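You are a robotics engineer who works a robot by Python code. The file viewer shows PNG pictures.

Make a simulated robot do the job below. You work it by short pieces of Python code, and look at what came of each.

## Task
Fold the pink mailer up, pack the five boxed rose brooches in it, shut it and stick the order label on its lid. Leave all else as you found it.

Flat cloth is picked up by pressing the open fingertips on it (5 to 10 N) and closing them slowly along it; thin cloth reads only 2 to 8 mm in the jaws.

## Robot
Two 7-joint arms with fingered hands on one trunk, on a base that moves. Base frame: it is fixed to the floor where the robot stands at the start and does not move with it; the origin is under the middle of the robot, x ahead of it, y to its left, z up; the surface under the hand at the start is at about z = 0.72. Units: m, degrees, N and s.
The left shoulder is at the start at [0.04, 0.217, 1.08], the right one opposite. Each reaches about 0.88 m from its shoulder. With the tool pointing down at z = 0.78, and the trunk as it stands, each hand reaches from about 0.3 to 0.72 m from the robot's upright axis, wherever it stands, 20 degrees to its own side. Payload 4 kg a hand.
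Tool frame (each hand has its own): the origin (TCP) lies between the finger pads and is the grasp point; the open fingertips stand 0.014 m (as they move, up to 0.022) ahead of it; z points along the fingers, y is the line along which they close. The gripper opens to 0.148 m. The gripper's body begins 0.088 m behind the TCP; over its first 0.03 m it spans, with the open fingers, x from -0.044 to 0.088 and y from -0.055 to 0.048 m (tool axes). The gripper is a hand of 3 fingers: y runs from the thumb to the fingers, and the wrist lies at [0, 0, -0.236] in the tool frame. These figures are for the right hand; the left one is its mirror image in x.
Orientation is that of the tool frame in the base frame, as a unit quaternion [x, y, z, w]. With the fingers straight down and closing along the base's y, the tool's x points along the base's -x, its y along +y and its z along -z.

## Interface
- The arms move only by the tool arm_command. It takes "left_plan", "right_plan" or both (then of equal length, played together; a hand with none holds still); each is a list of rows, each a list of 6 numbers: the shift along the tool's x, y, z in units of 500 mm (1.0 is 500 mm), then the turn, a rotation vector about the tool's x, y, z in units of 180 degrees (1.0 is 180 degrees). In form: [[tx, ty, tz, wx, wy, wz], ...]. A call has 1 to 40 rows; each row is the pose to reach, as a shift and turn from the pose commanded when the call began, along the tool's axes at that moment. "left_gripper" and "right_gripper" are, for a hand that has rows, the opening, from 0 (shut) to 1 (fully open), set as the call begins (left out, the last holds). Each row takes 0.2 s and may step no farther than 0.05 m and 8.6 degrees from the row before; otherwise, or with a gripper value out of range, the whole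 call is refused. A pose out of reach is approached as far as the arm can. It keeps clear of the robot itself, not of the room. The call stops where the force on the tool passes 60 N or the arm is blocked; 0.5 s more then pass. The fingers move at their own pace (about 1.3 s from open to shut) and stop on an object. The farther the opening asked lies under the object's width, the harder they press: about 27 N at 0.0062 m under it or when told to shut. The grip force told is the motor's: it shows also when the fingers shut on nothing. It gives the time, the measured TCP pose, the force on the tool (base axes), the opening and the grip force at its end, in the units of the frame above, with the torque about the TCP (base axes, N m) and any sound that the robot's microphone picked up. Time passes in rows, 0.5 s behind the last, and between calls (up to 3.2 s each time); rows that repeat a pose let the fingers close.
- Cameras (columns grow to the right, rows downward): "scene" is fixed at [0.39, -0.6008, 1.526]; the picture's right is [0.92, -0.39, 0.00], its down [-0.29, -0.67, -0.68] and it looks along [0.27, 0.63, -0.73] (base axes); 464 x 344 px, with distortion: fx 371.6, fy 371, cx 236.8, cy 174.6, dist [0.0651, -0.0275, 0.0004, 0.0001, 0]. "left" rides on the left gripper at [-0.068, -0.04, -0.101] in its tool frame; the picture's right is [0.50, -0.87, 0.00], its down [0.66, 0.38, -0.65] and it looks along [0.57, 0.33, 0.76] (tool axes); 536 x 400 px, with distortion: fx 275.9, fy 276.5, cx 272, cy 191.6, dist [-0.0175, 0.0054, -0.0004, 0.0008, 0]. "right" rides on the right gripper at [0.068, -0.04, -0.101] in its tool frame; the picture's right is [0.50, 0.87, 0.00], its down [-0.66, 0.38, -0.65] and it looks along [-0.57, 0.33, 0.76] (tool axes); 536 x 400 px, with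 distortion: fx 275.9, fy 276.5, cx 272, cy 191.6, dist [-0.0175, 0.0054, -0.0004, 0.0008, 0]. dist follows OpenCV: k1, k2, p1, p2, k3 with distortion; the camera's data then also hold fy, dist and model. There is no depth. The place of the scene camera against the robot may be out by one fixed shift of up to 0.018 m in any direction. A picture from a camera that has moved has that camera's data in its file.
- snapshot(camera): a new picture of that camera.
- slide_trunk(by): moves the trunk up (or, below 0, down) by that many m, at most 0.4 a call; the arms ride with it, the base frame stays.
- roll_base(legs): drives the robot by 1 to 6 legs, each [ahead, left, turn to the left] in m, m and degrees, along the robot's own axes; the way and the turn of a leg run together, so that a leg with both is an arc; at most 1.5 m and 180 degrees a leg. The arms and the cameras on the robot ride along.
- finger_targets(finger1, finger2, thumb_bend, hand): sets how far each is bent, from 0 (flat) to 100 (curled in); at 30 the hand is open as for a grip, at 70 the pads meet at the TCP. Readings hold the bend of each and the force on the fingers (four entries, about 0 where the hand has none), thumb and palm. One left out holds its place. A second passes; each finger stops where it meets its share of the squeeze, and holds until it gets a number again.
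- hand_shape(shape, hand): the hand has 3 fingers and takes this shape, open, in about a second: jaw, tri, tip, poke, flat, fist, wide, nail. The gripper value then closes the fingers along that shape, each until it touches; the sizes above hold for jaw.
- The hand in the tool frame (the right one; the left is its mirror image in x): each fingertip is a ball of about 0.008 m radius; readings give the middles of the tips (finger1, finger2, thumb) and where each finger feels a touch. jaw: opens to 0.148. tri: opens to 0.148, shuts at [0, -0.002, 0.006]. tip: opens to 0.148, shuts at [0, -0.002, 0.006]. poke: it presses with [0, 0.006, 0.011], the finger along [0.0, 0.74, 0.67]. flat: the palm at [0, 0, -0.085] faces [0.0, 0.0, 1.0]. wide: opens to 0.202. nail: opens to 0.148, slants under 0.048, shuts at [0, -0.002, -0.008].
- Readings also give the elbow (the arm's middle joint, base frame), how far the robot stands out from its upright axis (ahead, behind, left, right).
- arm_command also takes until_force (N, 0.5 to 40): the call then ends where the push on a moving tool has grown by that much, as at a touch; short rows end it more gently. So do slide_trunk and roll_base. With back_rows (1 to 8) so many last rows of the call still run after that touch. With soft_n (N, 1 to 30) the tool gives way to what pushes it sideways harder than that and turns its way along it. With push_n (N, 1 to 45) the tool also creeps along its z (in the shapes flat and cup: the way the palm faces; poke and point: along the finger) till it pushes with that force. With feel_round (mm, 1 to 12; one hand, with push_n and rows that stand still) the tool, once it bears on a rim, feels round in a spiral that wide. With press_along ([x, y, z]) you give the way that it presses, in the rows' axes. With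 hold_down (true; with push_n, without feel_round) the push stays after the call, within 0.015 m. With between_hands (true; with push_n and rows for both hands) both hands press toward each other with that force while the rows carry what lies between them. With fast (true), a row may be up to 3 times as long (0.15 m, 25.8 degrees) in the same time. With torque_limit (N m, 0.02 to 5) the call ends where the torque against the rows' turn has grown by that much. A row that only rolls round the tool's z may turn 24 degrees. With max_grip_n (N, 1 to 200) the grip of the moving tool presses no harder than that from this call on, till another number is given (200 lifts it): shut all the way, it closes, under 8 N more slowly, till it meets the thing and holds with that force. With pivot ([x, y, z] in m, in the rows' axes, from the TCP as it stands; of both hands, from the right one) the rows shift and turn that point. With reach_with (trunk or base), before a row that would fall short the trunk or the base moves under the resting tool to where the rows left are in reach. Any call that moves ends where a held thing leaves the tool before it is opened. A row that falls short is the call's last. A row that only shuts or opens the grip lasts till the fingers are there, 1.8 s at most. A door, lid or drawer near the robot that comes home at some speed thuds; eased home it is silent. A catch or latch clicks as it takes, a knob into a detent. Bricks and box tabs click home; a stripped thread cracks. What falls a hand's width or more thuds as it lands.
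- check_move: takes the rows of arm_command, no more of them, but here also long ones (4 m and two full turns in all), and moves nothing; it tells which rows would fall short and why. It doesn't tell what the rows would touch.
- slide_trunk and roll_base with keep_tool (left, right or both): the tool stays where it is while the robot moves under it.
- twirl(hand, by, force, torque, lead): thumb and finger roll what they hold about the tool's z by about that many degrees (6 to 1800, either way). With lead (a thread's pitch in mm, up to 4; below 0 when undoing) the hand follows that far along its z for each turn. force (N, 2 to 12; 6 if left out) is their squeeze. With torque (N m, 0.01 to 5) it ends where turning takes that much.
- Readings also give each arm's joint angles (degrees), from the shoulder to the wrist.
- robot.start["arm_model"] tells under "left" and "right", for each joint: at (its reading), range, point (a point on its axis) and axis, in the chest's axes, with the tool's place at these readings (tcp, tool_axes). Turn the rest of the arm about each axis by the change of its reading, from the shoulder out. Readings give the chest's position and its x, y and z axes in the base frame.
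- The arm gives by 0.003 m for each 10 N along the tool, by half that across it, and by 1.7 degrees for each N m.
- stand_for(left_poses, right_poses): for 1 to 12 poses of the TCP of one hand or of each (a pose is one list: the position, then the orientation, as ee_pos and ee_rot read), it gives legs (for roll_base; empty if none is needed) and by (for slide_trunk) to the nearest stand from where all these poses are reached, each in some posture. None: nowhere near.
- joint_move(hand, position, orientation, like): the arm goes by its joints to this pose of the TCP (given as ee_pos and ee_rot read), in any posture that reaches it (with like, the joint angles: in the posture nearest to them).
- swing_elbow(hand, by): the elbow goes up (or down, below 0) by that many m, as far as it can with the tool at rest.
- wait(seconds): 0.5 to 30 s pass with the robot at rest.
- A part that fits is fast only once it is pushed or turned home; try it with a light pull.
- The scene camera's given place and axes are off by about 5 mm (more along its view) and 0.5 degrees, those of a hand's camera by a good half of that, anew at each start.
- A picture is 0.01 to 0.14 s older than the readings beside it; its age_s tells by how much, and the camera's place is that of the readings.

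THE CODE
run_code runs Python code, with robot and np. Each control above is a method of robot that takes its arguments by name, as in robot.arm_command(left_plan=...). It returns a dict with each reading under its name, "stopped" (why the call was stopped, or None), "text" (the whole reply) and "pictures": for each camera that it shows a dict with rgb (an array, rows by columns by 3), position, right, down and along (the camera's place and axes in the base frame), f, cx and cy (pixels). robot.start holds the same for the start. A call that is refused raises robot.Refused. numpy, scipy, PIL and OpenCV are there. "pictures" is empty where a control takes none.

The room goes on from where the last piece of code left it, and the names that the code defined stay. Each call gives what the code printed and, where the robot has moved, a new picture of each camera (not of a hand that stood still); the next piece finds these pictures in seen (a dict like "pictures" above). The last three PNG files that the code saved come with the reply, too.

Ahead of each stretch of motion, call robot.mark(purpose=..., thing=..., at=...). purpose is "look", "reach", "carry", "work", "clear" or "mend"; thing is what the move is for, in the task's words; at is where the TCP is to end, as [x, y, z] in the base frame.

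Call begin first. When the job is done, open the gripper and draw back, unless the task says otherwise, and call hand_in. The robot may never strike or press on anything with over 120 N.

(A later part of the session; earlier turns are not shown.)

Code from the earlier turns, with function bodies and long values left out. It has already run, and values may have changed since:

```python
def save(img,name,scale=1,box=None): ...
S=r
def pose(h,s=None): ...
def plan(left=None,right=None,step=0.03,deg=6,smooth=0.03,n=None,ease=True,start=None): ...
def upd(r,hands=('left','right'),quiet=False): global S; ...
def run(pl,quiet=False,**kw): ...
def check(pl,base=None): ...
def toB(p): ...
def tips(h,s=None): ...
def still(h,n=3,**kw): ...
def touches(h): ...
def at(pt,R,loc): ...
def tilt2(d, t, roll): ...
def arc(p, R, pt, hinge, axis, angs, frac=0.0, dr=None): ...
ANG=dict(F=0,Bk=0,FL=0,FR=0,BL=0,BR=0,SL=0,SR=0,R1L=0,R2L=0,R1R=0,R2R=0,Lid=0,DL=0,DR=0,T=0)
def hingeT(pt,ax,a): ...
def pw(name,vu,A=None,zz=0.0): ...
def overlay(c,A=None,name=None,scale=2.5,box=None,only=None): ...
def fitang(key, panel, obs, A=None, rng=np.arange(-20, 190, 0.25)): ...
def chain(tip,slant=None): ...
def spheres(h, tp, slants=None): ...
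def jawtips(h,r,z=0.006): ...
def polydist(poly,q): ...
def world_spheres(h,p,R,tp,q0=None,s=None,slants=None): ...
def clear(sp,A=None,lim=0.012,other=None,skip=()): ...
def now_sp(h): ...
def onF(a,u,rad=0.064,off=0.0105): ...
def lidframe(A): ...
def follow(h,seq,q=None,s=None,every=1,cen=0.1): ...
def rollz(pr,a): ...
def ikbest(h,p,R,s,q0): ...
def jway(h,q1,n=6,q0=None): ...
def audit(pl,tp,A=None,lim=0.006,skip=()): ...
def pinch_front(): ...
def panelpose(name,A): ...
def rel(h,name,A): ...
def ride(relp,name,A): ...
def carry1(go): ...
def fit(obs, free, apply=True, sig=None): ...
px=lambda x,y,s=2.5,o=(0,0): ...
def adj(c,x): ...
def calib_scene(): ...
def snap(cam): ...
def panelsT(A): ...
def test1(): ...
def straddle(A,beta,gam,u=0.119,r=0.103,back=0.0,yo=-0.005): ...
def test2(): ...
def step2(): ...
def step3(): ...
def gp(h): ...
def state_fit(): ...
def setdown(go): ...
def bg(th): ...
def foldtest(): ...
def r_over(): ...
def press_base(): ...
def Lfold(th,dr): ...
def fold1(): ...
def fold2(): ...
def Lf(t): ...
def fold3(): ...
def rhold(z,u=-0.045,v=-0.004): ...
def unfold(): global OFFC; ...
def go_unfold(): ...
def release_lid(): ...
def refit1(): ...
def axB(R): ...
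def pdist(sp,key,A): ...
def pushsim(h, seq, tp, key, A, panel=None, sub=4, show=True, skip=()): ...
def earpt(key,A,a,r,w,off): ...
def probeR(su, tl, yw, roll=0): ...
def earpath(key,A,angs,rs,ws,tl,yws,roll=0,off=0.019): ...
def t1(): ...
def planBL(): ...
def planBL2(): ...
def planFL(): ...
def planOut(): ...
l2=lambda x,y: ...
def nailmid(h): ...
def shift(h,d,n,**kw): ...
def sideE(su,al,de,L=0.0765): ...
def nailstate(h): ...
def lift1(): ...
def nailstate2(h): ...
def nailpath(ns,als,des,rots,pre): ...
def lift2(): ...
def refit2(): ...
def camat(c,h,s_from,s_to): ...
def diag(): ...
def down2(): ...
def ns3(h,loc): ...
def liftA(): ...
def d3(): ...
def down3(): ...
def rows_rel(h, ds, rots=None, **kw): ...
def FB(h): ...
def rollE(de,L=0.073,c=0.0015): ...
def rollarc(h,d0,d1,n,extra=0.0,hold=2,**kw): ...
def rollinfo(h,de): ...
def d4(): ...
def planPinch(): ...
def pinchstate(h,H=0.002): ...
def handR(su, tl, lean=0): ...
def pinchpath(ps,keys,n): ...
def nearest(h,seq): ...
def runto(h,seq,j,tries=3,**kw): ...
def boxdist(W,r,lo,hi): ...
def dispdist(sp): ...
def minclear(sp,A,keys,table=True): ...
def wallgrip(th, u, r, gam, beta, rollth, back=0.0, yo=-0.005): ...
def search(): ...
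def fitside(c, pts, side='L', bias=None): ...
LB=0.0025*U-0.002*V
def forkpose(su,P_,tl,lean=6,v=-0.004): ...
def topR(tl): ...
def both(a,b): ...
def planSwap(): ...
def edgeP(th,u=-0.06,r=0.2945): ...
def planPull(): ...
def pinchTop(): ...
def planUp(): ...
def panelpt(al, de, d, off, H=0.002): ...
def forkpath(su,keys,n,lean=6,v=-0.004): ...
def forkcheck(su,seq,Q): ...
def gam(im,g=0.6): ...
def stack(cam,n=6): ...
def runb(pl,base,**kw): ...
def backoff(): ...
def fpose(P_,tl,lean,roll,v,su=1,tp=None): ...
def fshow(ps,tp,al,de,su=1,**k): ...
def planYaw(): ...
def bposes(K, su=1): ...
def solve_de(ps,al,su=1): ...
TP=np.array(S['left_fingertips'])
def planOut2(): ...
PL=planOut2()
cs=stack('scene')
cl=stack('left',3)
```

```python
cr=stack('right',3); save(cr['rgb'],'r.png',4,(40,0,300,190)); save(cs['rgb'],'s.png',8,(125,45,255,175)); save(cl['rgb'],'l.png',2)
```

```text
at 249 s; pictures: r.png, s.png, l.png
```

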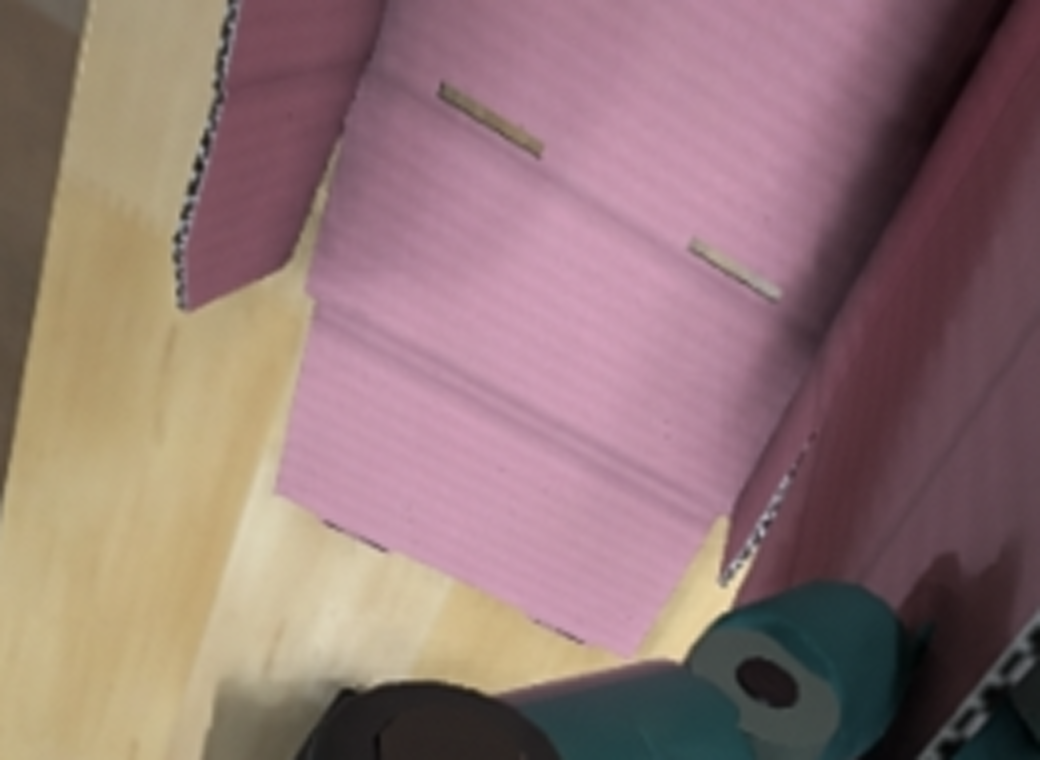

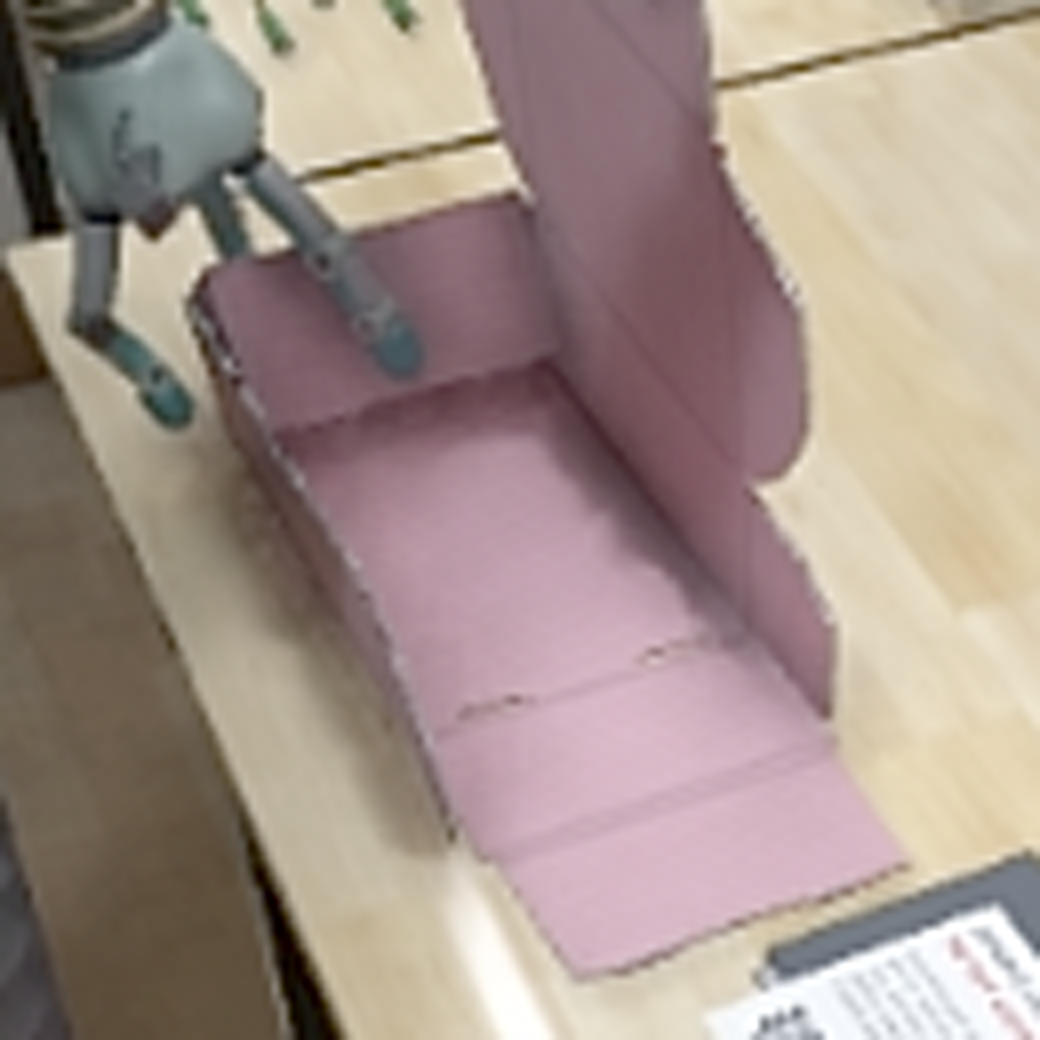

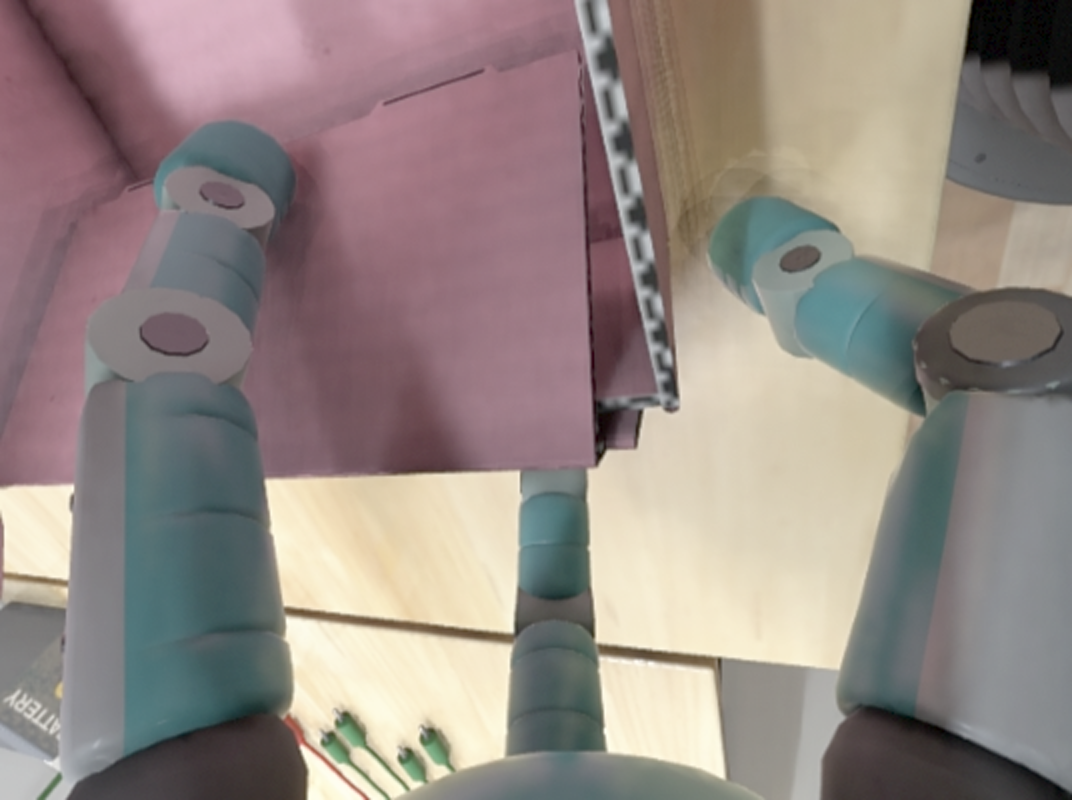

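```python
def shiftcam(c,d): c=dict(c); c['position']=np.array(c['position'])-d; return c
def refit3():
    s=lambda x,y:px(x,y,8,(125,45)); l=lambda x,y:px(x,y,2); r=lambda x,y:px(x,y,4,(40,0)); L=shiftcam(cl,LB)
    obs=[(cs,s(580,976),'R2R',(-0.071,-0.277)),(cs,s(912,865),'R2R',(0.071,-0.277)),(cs,s(492,706),'base',(-0.0405,-0.1155)),(cs,s(672,650),'base',(0.0405,-0.1155)),
         (cs,s(188,303),'F',(-0.152,0.1185)),
         (cr,r(275,491),'R2R',(-0.071,-0.277)),(cr,r(630,660),'R2R',(0.071,-0.277)),(cr,r(491,120),'base',(-0.0405,-0.1155)),(cr,r(734,271),'base',(0.0405,-0.1155)),
         (L,l(670,407),'F',(-0.152,0.1195),-0.0009),(L,l(593,0),'F',[(-0.152,0.1),(-0.152,0.05)],-0.0009),(L,l(638,446),'SL',(-0.077,0.1955),-0.0009),
         (L,l(580,52),'R2L',(-0.071,0.275),-0.0018),(L,l(595,464),'R2L',(-0.074,0.2015),-0.0018),(L,l(60,70),'base',[(0.0765,0.1),(0.0765,0)]),(L,l(300,139),'R2L',[(-0.02,0.275),(0.02,0.275)],-0.0018),(L,l(100,482),'R2L',[(-0.07,0.2015),(0.07,0.2015)],-0.0018)]
    fit(obs,['x','y','yaw','F','SL','R1L','R2L'])
refit3(); print(toB(tips('left')).round(4),touches('left'))
overlay(shiftcam(cl,LB),ANG,'l.png',2);
```

```text
fit [0.6369 0.4453] 4.19 {'F': 85.2, 'SL': 86.0, 'R1L': 14.9, 'R2L': 130.2} res [-0.4  1.6  0.3  0.9  0.2  0.5  0.3  0.5 -0.4 -2.2  0.3 -0.2  0.4 -0.8
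  0.2  0.3  0.  -0.2  0.6 -0.2  0.5 -2.9  0.7  0.2 -0.6  2.  -0.4 -2.2
  0.8 -0.1]
[[ 0.0818 -0.0053  0.04  ]
 [ 0.1509 -0.0459  0.0245]
 [ 0.1232 -0.0968  0.018 ]] [array([ 0.087 , -0.006 ,  0.0365]), None, None]
at 249 s; pictures: l.png
```

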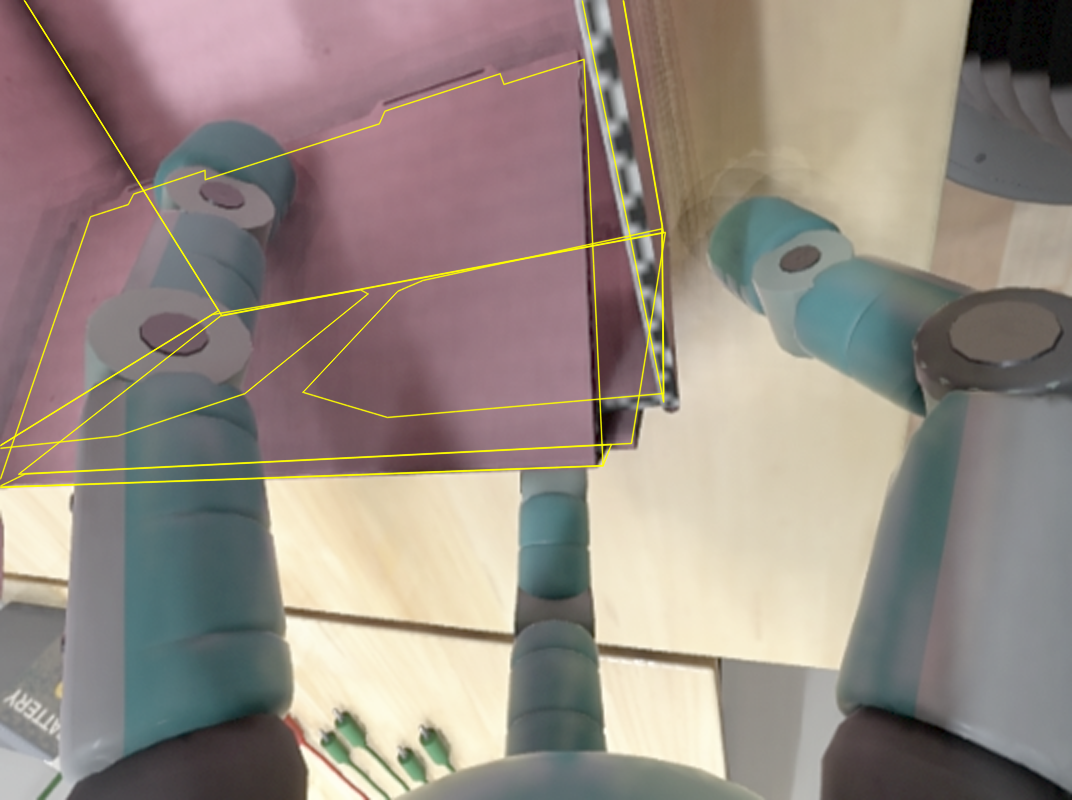

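```python
upd(robot.finger_targets(finger1=74,finger2=75,hand='left'),('left',)); print(S['left_fingertips'],S['left_bend'])
print(touches('left'),FB('left'),FB('right'),toB(tips('left')).round(4))
cl=stack('left',3); cl['rgb']=gam(cl['rgb']); overlay(shiftcam(cl,LB),ANG,'l.png',2);
```

```text
t 250.2 stopped: None {}
  left pos [0.575, 0.5768, 0.7539] F [1.3, -1.7, 0.9] M [0.04, -0.04, -0.08] w 0.0831 gf 1.0 ff [2.2, 0.1, 0.0, 0.0, 0.1, 0.0] q [42.1, 33.4, -63.6, 130.7, 88.2, -124.5, 139.6]
   | left_mean force: [0.79, -2.28, 0.56]
   | left_touch: [[-0.0524, 0.0327, 0.0132], -, -]
   | right_mean force: [-0.08, 1.69, 3.4]
   | right_touch: [-, -, [-0.0002, -0.0048, 0.0052]]
[[-0.0584, 0.0312, 0.0107], [-0.0001, -0.0006, -0.0012], [0.0003, -0.0477, 0.0062]] [38.0, 75.0, 49.0]
[array([ 0.0913, -0.0073,  0.0353]), None, None] [-1.8  1.2  0.9] [ 1.2 -0.7  3.5] [[ 0.0856 -0.008   0.0387]
 [ 0.1356 -0.0529  0.033 ]
 [ 0.1234 -0.0965  0.0179]]
at 250 s; pictures: scene, left, l.png
```

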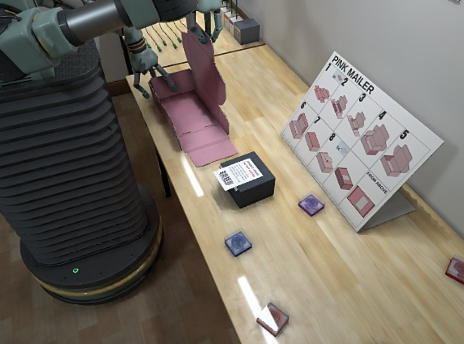

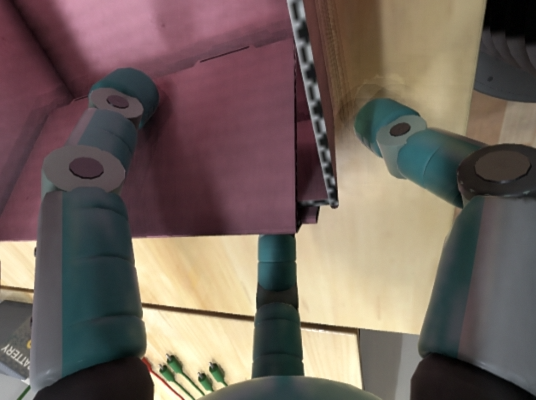

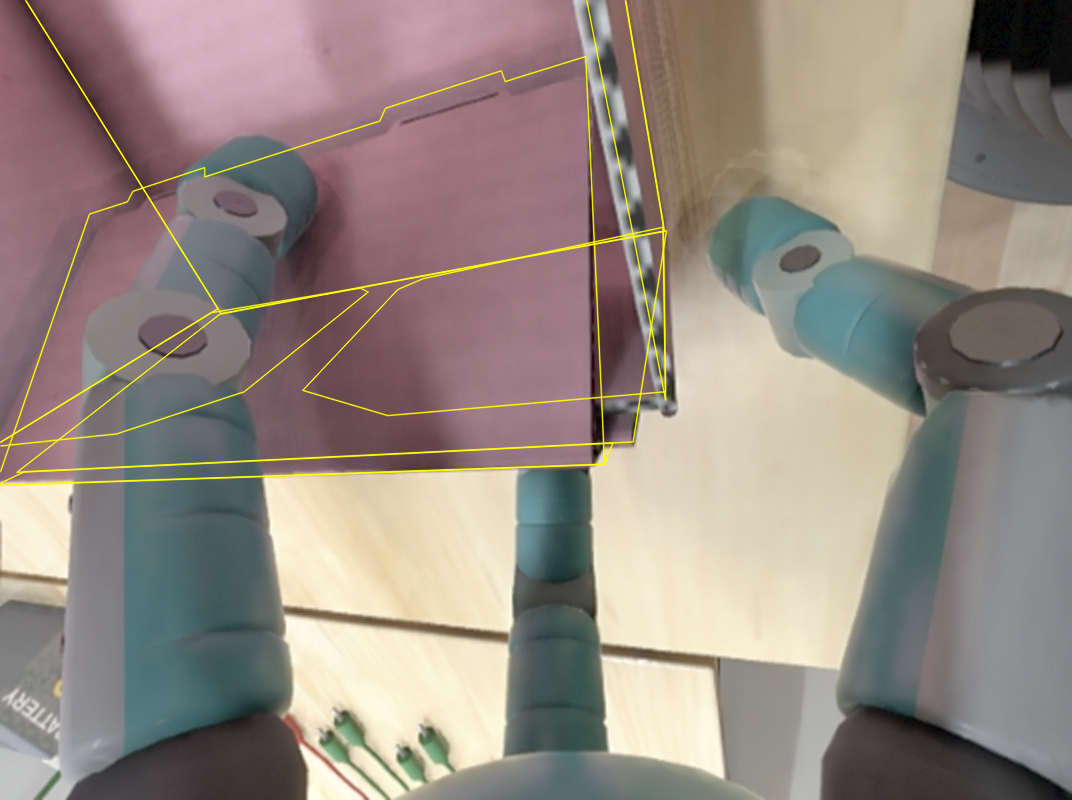

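```python
upd(robot.wait(seconds=1.0),('left',)); print(S['left_fingertips'],S['left_bend'])
print(touches('left'),FB('left'),FB('right'),toB(tips('left')).round(4))
```

```text
t 251.3 stopped: None {}
  left pos [0.5749, 0.5768, 0.7539] F [0.7, -2.2, -0.4] M [-0.01, 0.01, -0.11] w 0.0828 gf 0.8 ff [2.1, 0.0, 0.0, 0.1, 0.1, 0.0] q [42.1, 33.4, -63.7, 130.7, 88.2, -124.5, 139.6]
   | left_mean force: [1.32, -2.04, 0.64]
   | left_touch: [[-0.0521, 0.0329, 0.0141], -, -]
   | right_mean force: [-0.02, 1.59, 3.31]
   | right_touch: [-, -, [0.0001, -0.0039, 0.0047]]
[[-0.0584, 0.0312, 0.0107], [-0.001, -0.0006, -0.0007], [0.0003, -0.0477, 0.0062]] [38.0, 75.0, 49.0]
[array([ 0.0915, -0.007 ,  0.0344]), None, None] [-2.2  0.5 -0.4] [1.8 0.5 3.2] [[ 0.0856 -0.0081  0.0387]
 [ 0.1347 -0.0527  0.0327]
 [ 0.1234 -0.0966  0.0179]]
at 251 s; pictures: scene
```

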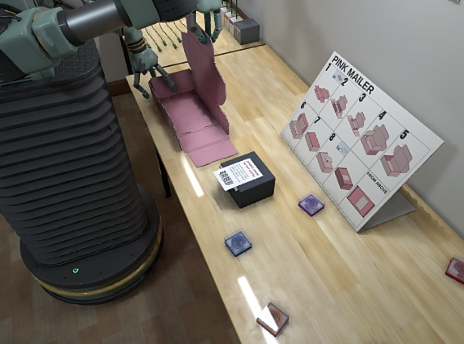

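```python
upd(robot.finger_targets(finger1=74,finger2=78,hand='left'),('left',)); print(S['left_fingertips'],S['left_bend'])
print(touches('left'),FB('left'),FB('right'),toB(tips('left')).round(4))
cl=stack('left',3); cl['rgb']=gam(cl['rgb']); overlay(shiftcam(cl,LB),ANG,'l.png',2);
```

```text
t 252.4 stopped: None {}
  left pos [0.5744, 0.576, 0.7536] F [-1.2, 1.1, -0.3] M [0.04, 0.01, -0.13] w 0.0867 gf 2.3 ff [1.3, 3.0, 0.1, 0.0, 0.1, 0.1] q [42.0, 33.5, -63.7, 130.7, 88.3, -124.5, 139.5]
   | left_mean force: [-0.07, -0.43, -0.09]
   | left_touch: [[-0.0567, 0.034, 0.0109], [-0.0123, -0.0028, -0.0013], -]
   | right_mean force: [0.17, 0.81, 3.27]
   | right_touch: [-, -, [-0.0003, -0.0037, 0.0046]]
[[-0.0631, 0.0324, 0.0073], [-0.007, -0.0043, -0.0066], [0.0003, -0.0477, 0.0062]] [36.0, 79.0, 49.0]
[array([ 0.087 , -0.0064,  0.0382]), array([ 0.1227, -0.0532,  0.0349]), None] [ 1.2 -1.1 -0.3] [-1.7 -0.2  3.3] [[ 0.0811 -0.0074  0.0427]
 [ 0.1282 -0.0568  0.0387]
 [ 0.1228 -0.0972  0.0176]]
at 253 s; pictures: scene, left, l.png
```

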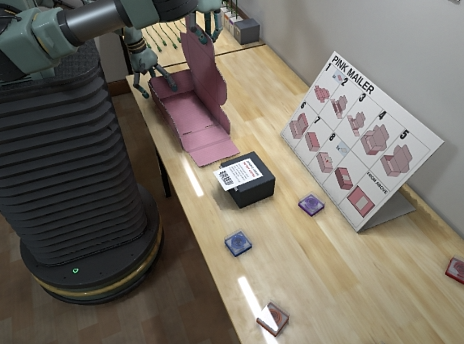

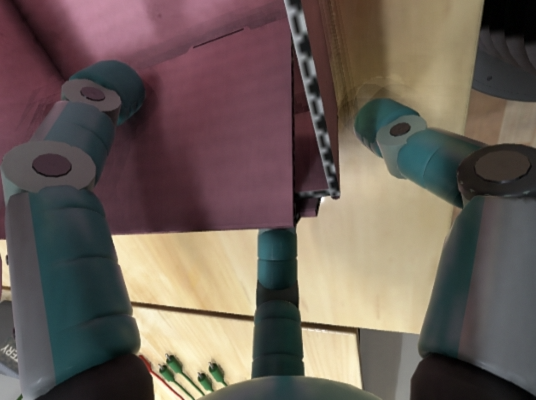

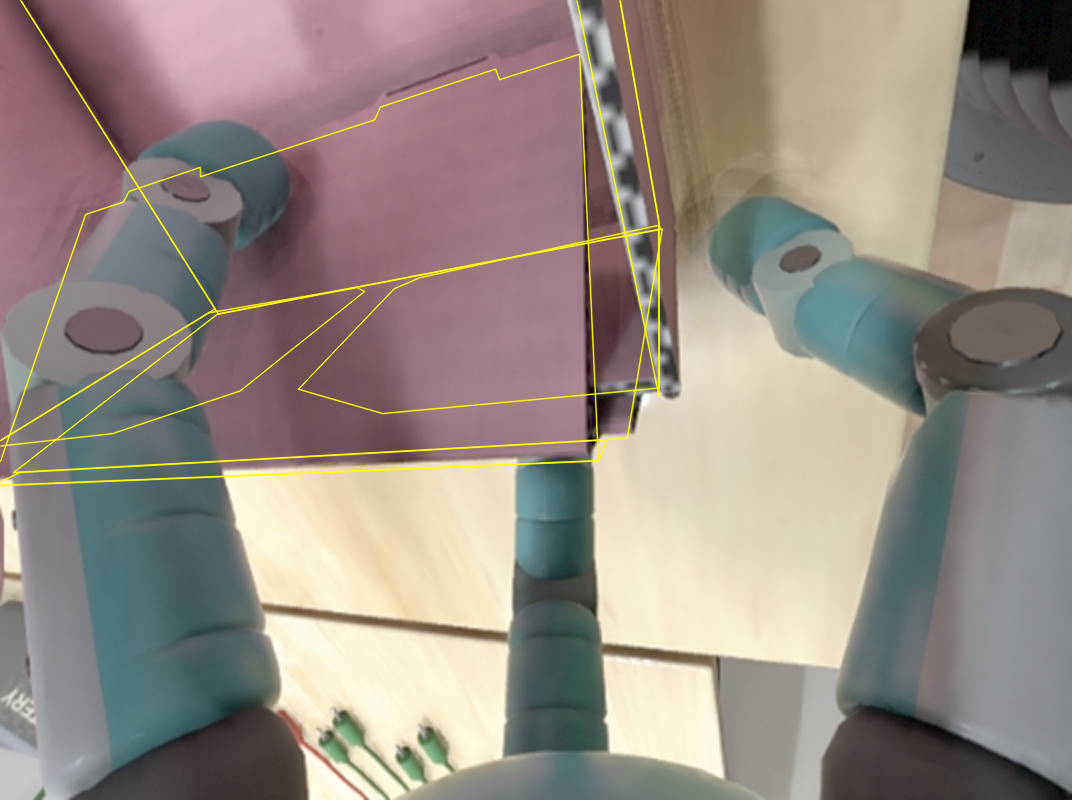

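```python
upd(robot.finger_targets(finger1=74,hand='left'),('left',)); print(S['left_fingertips'],S['left_bend'])
print(touches('left'),FB('left'),FB('right'),toB(tips('left')).round(4))
cl=stack('left',3); cl['rgb']=gam(cl['rgb']); overlay(shiftcam(cl,LB),ANG,'l.png',2);
```

```text
t 253.7 stopped: None {}
  left pos [0.5759, 0.5754, 0.7539] F [0.7, -2.5, 0.6] M [0.01, 0.01, -0.06] w 0.0797 gf 0.7 ff [2.2, 0.0, 0.0, 0.1, 0.0, 0.0] q [42.2, 33.3, -63.6, 130.7, 88.3, -124.5, 139.7]
   | left_mean force: [0.76, -1.37, 0.25]
   | left_touch: [[-0.0488, 0.0315, 0.0109], -, -]
   | right_mean force: [-0.17, 0.44, 3.24]
   | right_touch: [-, -, [0.0004, -0.0046, 0.0045]]
[[-0.0549, 0.0297, 0.0093], [-0.0039, -0.0019, -0.0053], [0.0003, -0.0477, 0.0062]] [40.0, 78.0, 49.0]
[array([ 0.0933, -0.0089,  0.0368]), None, None] [-2.5  0.5  0.6] [ 1.3 -0.3  3.4] [[ 0.0873 -0.0097  0.0393]
 [ 0.1309 -0.0534  0.0375]
 [ 0.122  -0.0957  0.0179]]
at 254 s; pictures: scene, left, l.png
```

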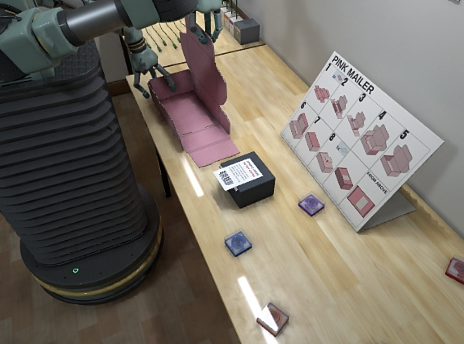

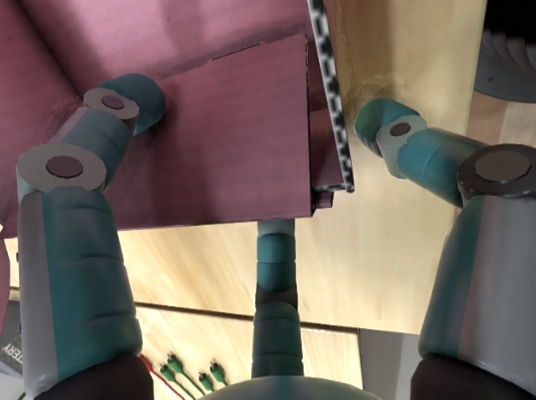

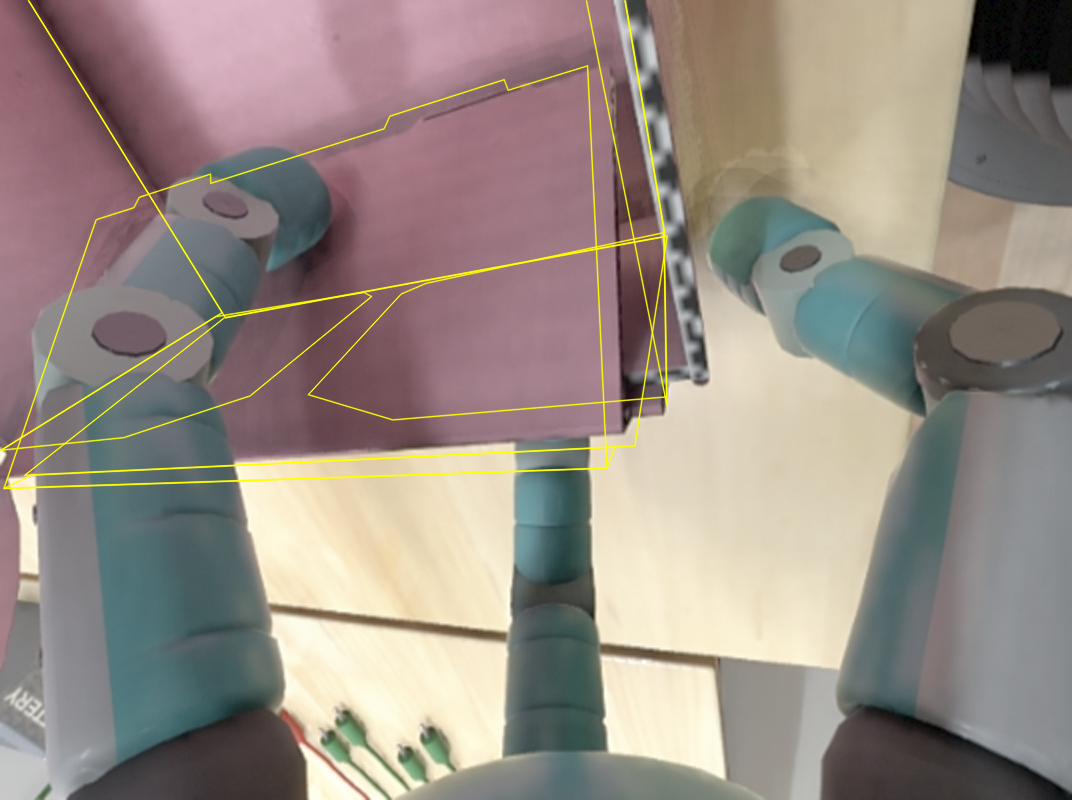

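```python
TP=np.array(S['left_fingertips']); b=toB(tips('left')[0]); print(b,axB(pose('left')[1]))
def planOut3():
    return plan(left=[fpose((b[0]+0.011,b[2]-0.008),6,9,-98,b[1]),fpose((b[0]+0.021,b[2]-0.014),3,7,-94,b[1])],step=0.003,deg=2,smooth=0.002,ease=False)
PL=planOut3(); print(len(PL['left']),toB(PL['left'][-1][0]+PL['left'][-1][1].apply(TP)).round(3)); check(PL)
run(PL,until_force=5)
print(touches('left'),FB('left'),FB('right'),toB(tips('left')).round(4))
cs=stack('scene'); cl=stack('left',3)
cs['rgb']=gam(cs['rgb']); cl['rgb']=gam(cl['rgb']); save(cs['rgb'],'s.png',8,(125,45,255,175)); save(cl['rgb'],'l.png',2)
```

```text
[ 0.0873 -0.0097  0.0393] [[ 0.96 -0.21 -0.21]
 [ 0.24  0.96  0.17]
 [-0.16  0.21 -0.96]]
10 [[ 0.108 -0.01   0.025]
 [ 0.158 -0.046  0.033]
 [ 0.158 -0.09   0.016]]
every row is in reach
left fingertips at the last pose, as now bent (base frame): [[0.619, 0.554, 0.749], [0.579, 0.601, 0.756], [0.536, 0.598, 0.74]]
t 256.3 stopped: stopped in row 10 (left hand): the force on the tool changed by as much as was asked; the commanded pose now lies on the row's line, as far along as the tool got {}
  left pos [0.5808, 0.5972, 0.754] F [1.9, -3.9, 1.9] M [-0.12, -0.09, -0.1] w 0.0842 gf 2.3 ff [4.4, 0.1, 0.1, 0.0, 0.1, 0.0] q [47.1, 34.4, -66.2, 127.0, 96.4, -126.6, 132.6]
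   | left_touch: [[-0.054, 0.0333, 0.0087], -, -]
   | right_touch: [-, -, [0.0001, -0.0036, 0.0047]]
   | left joints allow a turn about the tool's z of: [310.0, -40.0]
   | stopped in row 10 (left hand): the force on the tool changed by as much as was asked; the commanded pose now lies on the row's line, as far along as the tool got
[array([ 0.1043, -0.0065,  0.033 ]), None, None] [-4.   1.6  1.9] [3.2 0.2 3.8] [[ 0.0987 -0.0082  0.0339]
 [ 0.152  -0.0471  0.0373]
 [ 0.1511 -0.091   0.0195]]
at 256 s; pictures: scene, left, s.png, l.png
```

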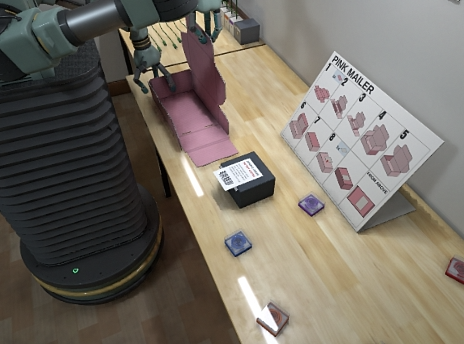

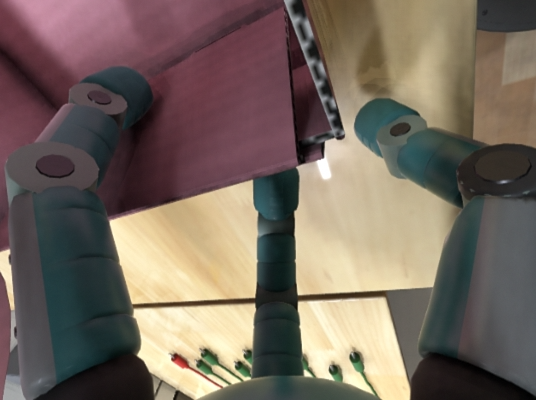

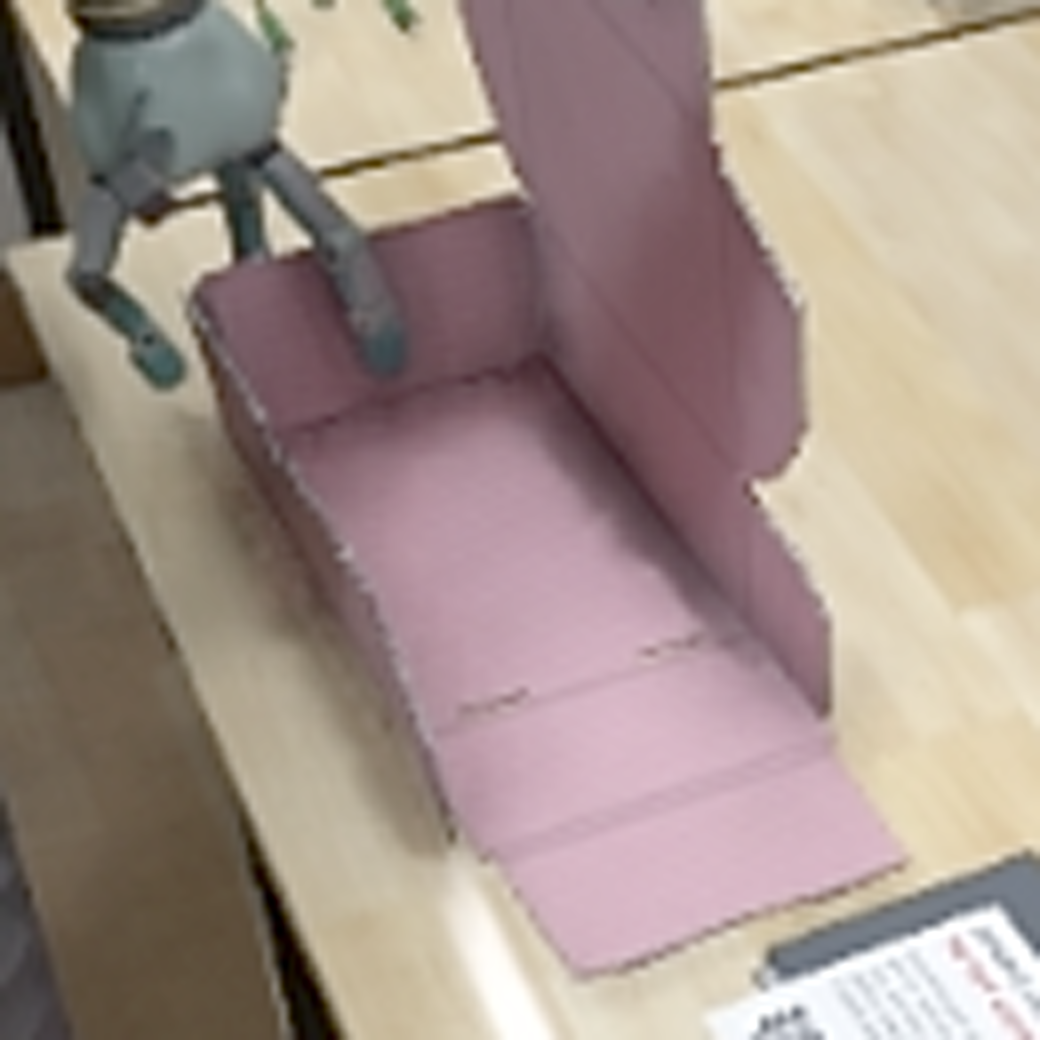

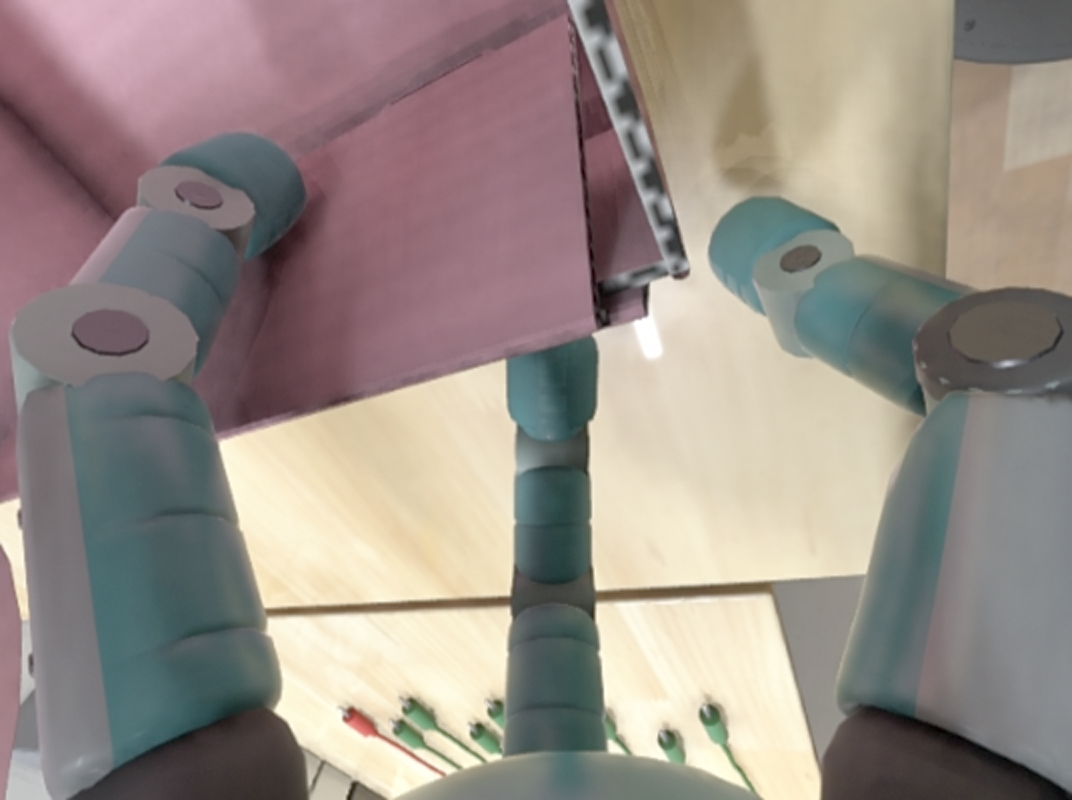

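```python
def refit4():
    s=lambda x,y:px(x,y,8,(125,45)); l=lambda x,y:px(x,y,2); L=shiftcam(cl,LB)
    obs=[(cs,s(580,974),'R2R',(-0.071,-0.277)),(cs,s(911,862),'R2R',(0.071,-0.277)),(cs,s(492,703),'base',(-0.0405,-0.1155)),(cs,s(674,647),'base',(0.0405,-0.1155)),
         (L,l(680,270),'F',(-0.152,0.1195),-0.0009),(L,l(587,0),'F',[(-0.152,0.1),(-0.152,0.05)],-0.0009),(L,l(646,316),'SL',(-0.077,0.1955),-0.0009),
         (L,l(568,12),'R2L',(-0.071,0.275),-0.0018),(L,l(595,326),'R2L',(-0.074,0.2015),-0.0018),(L,l(0,100),'base',[(0.0765,0.1),(0.0765,0)]),(L,l(100,205),'base',[(0.0765,0.1),(0.0765,0)]),
         (L,l(310,152),'R2L',[(-0.02,0.275),(0.02,0.275)],-0.0018),(L,l(225,432),'R2L',[(-0.07,0.2015),(0.07,0.2015)],-0.0018)]
    fit(obs,['x','y','yaw','F','SL','R1L','R2L'])
refit4(); print(toB(tips('left')).round(4),touches('left')); print('tab tip',toB(pw('R2L',[(-0.04,0.278)],ANG,-0.0009)),'top',toB(pw('R2L',[(-0.04,0.2015)],ANG,-0.0009)))
overlay(shiftcam(cl,LB),ANG,'l.png',2);
```

```text
fit [0.6362 0.4453] 4.28 {'F': 85.6, 'SL': 87.9, 'R1L': 21.1, 'R2L': 140.8} res [-0.5  1.9  0.3  1.3  0.1  0.9 -0.1  0.9  0.2  0.2  0.1 -2.3  0.6 -0.8
  0.2  2.6 -1.6  0.4  1.2  0.1  1.1]
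[[ 0.0986 -0.0073  0.0339]
 [ 0.152  -0.0462  0.0373]
 [ 0.1511 -0.0901  0.0195]] [array([ 0.1042, -0.0057,  0.033 ]), None, None]
tab tip [[ 0.0941 -0.04    0.0091]] top [[ 0.1204 -0.04    0.0809]]
at 256 s; pictures: l.png
```

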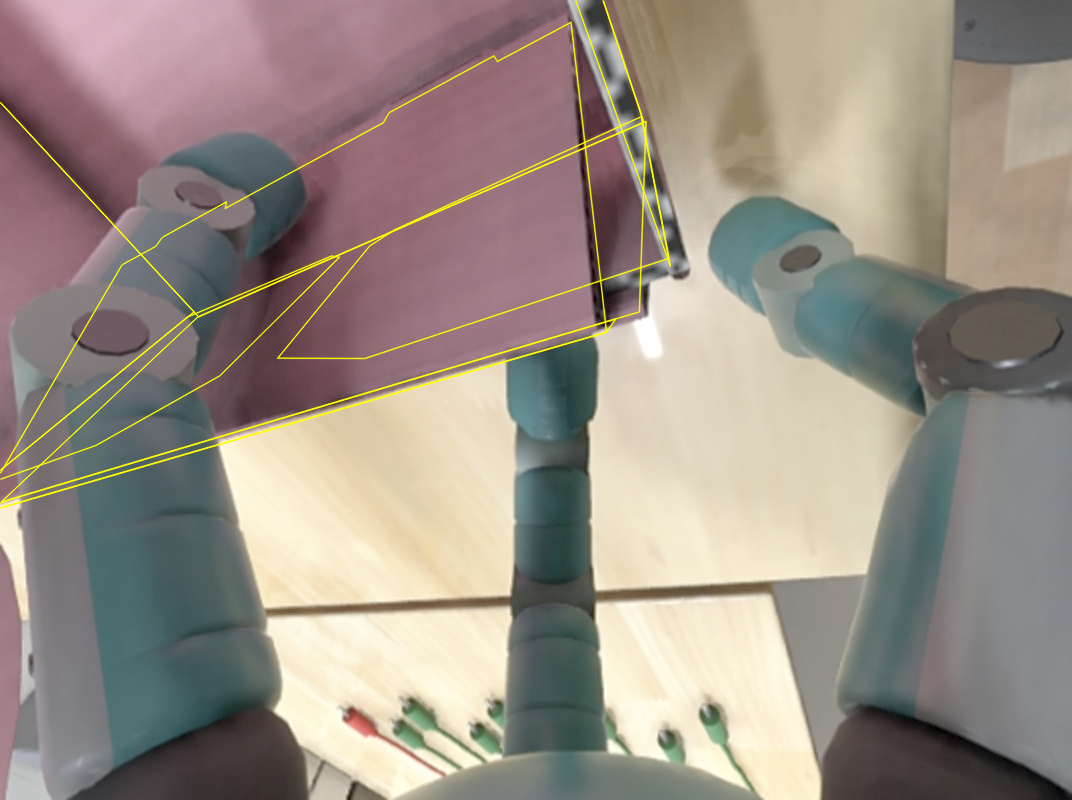

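```python
import inspect
def _look():
    from PIL import Image
    for c in ['scene','left','right']:
        p=snap(c)
        im=Image.fromarray(p['rgb'])
        im=im.resize((im.width*2,im.height*2),Image.LANCZOS)
        im.save(f'/tmp/{c}.png')
_look()
```

```text
at 256 s; pictures: scene.png, left.png, right.png
```

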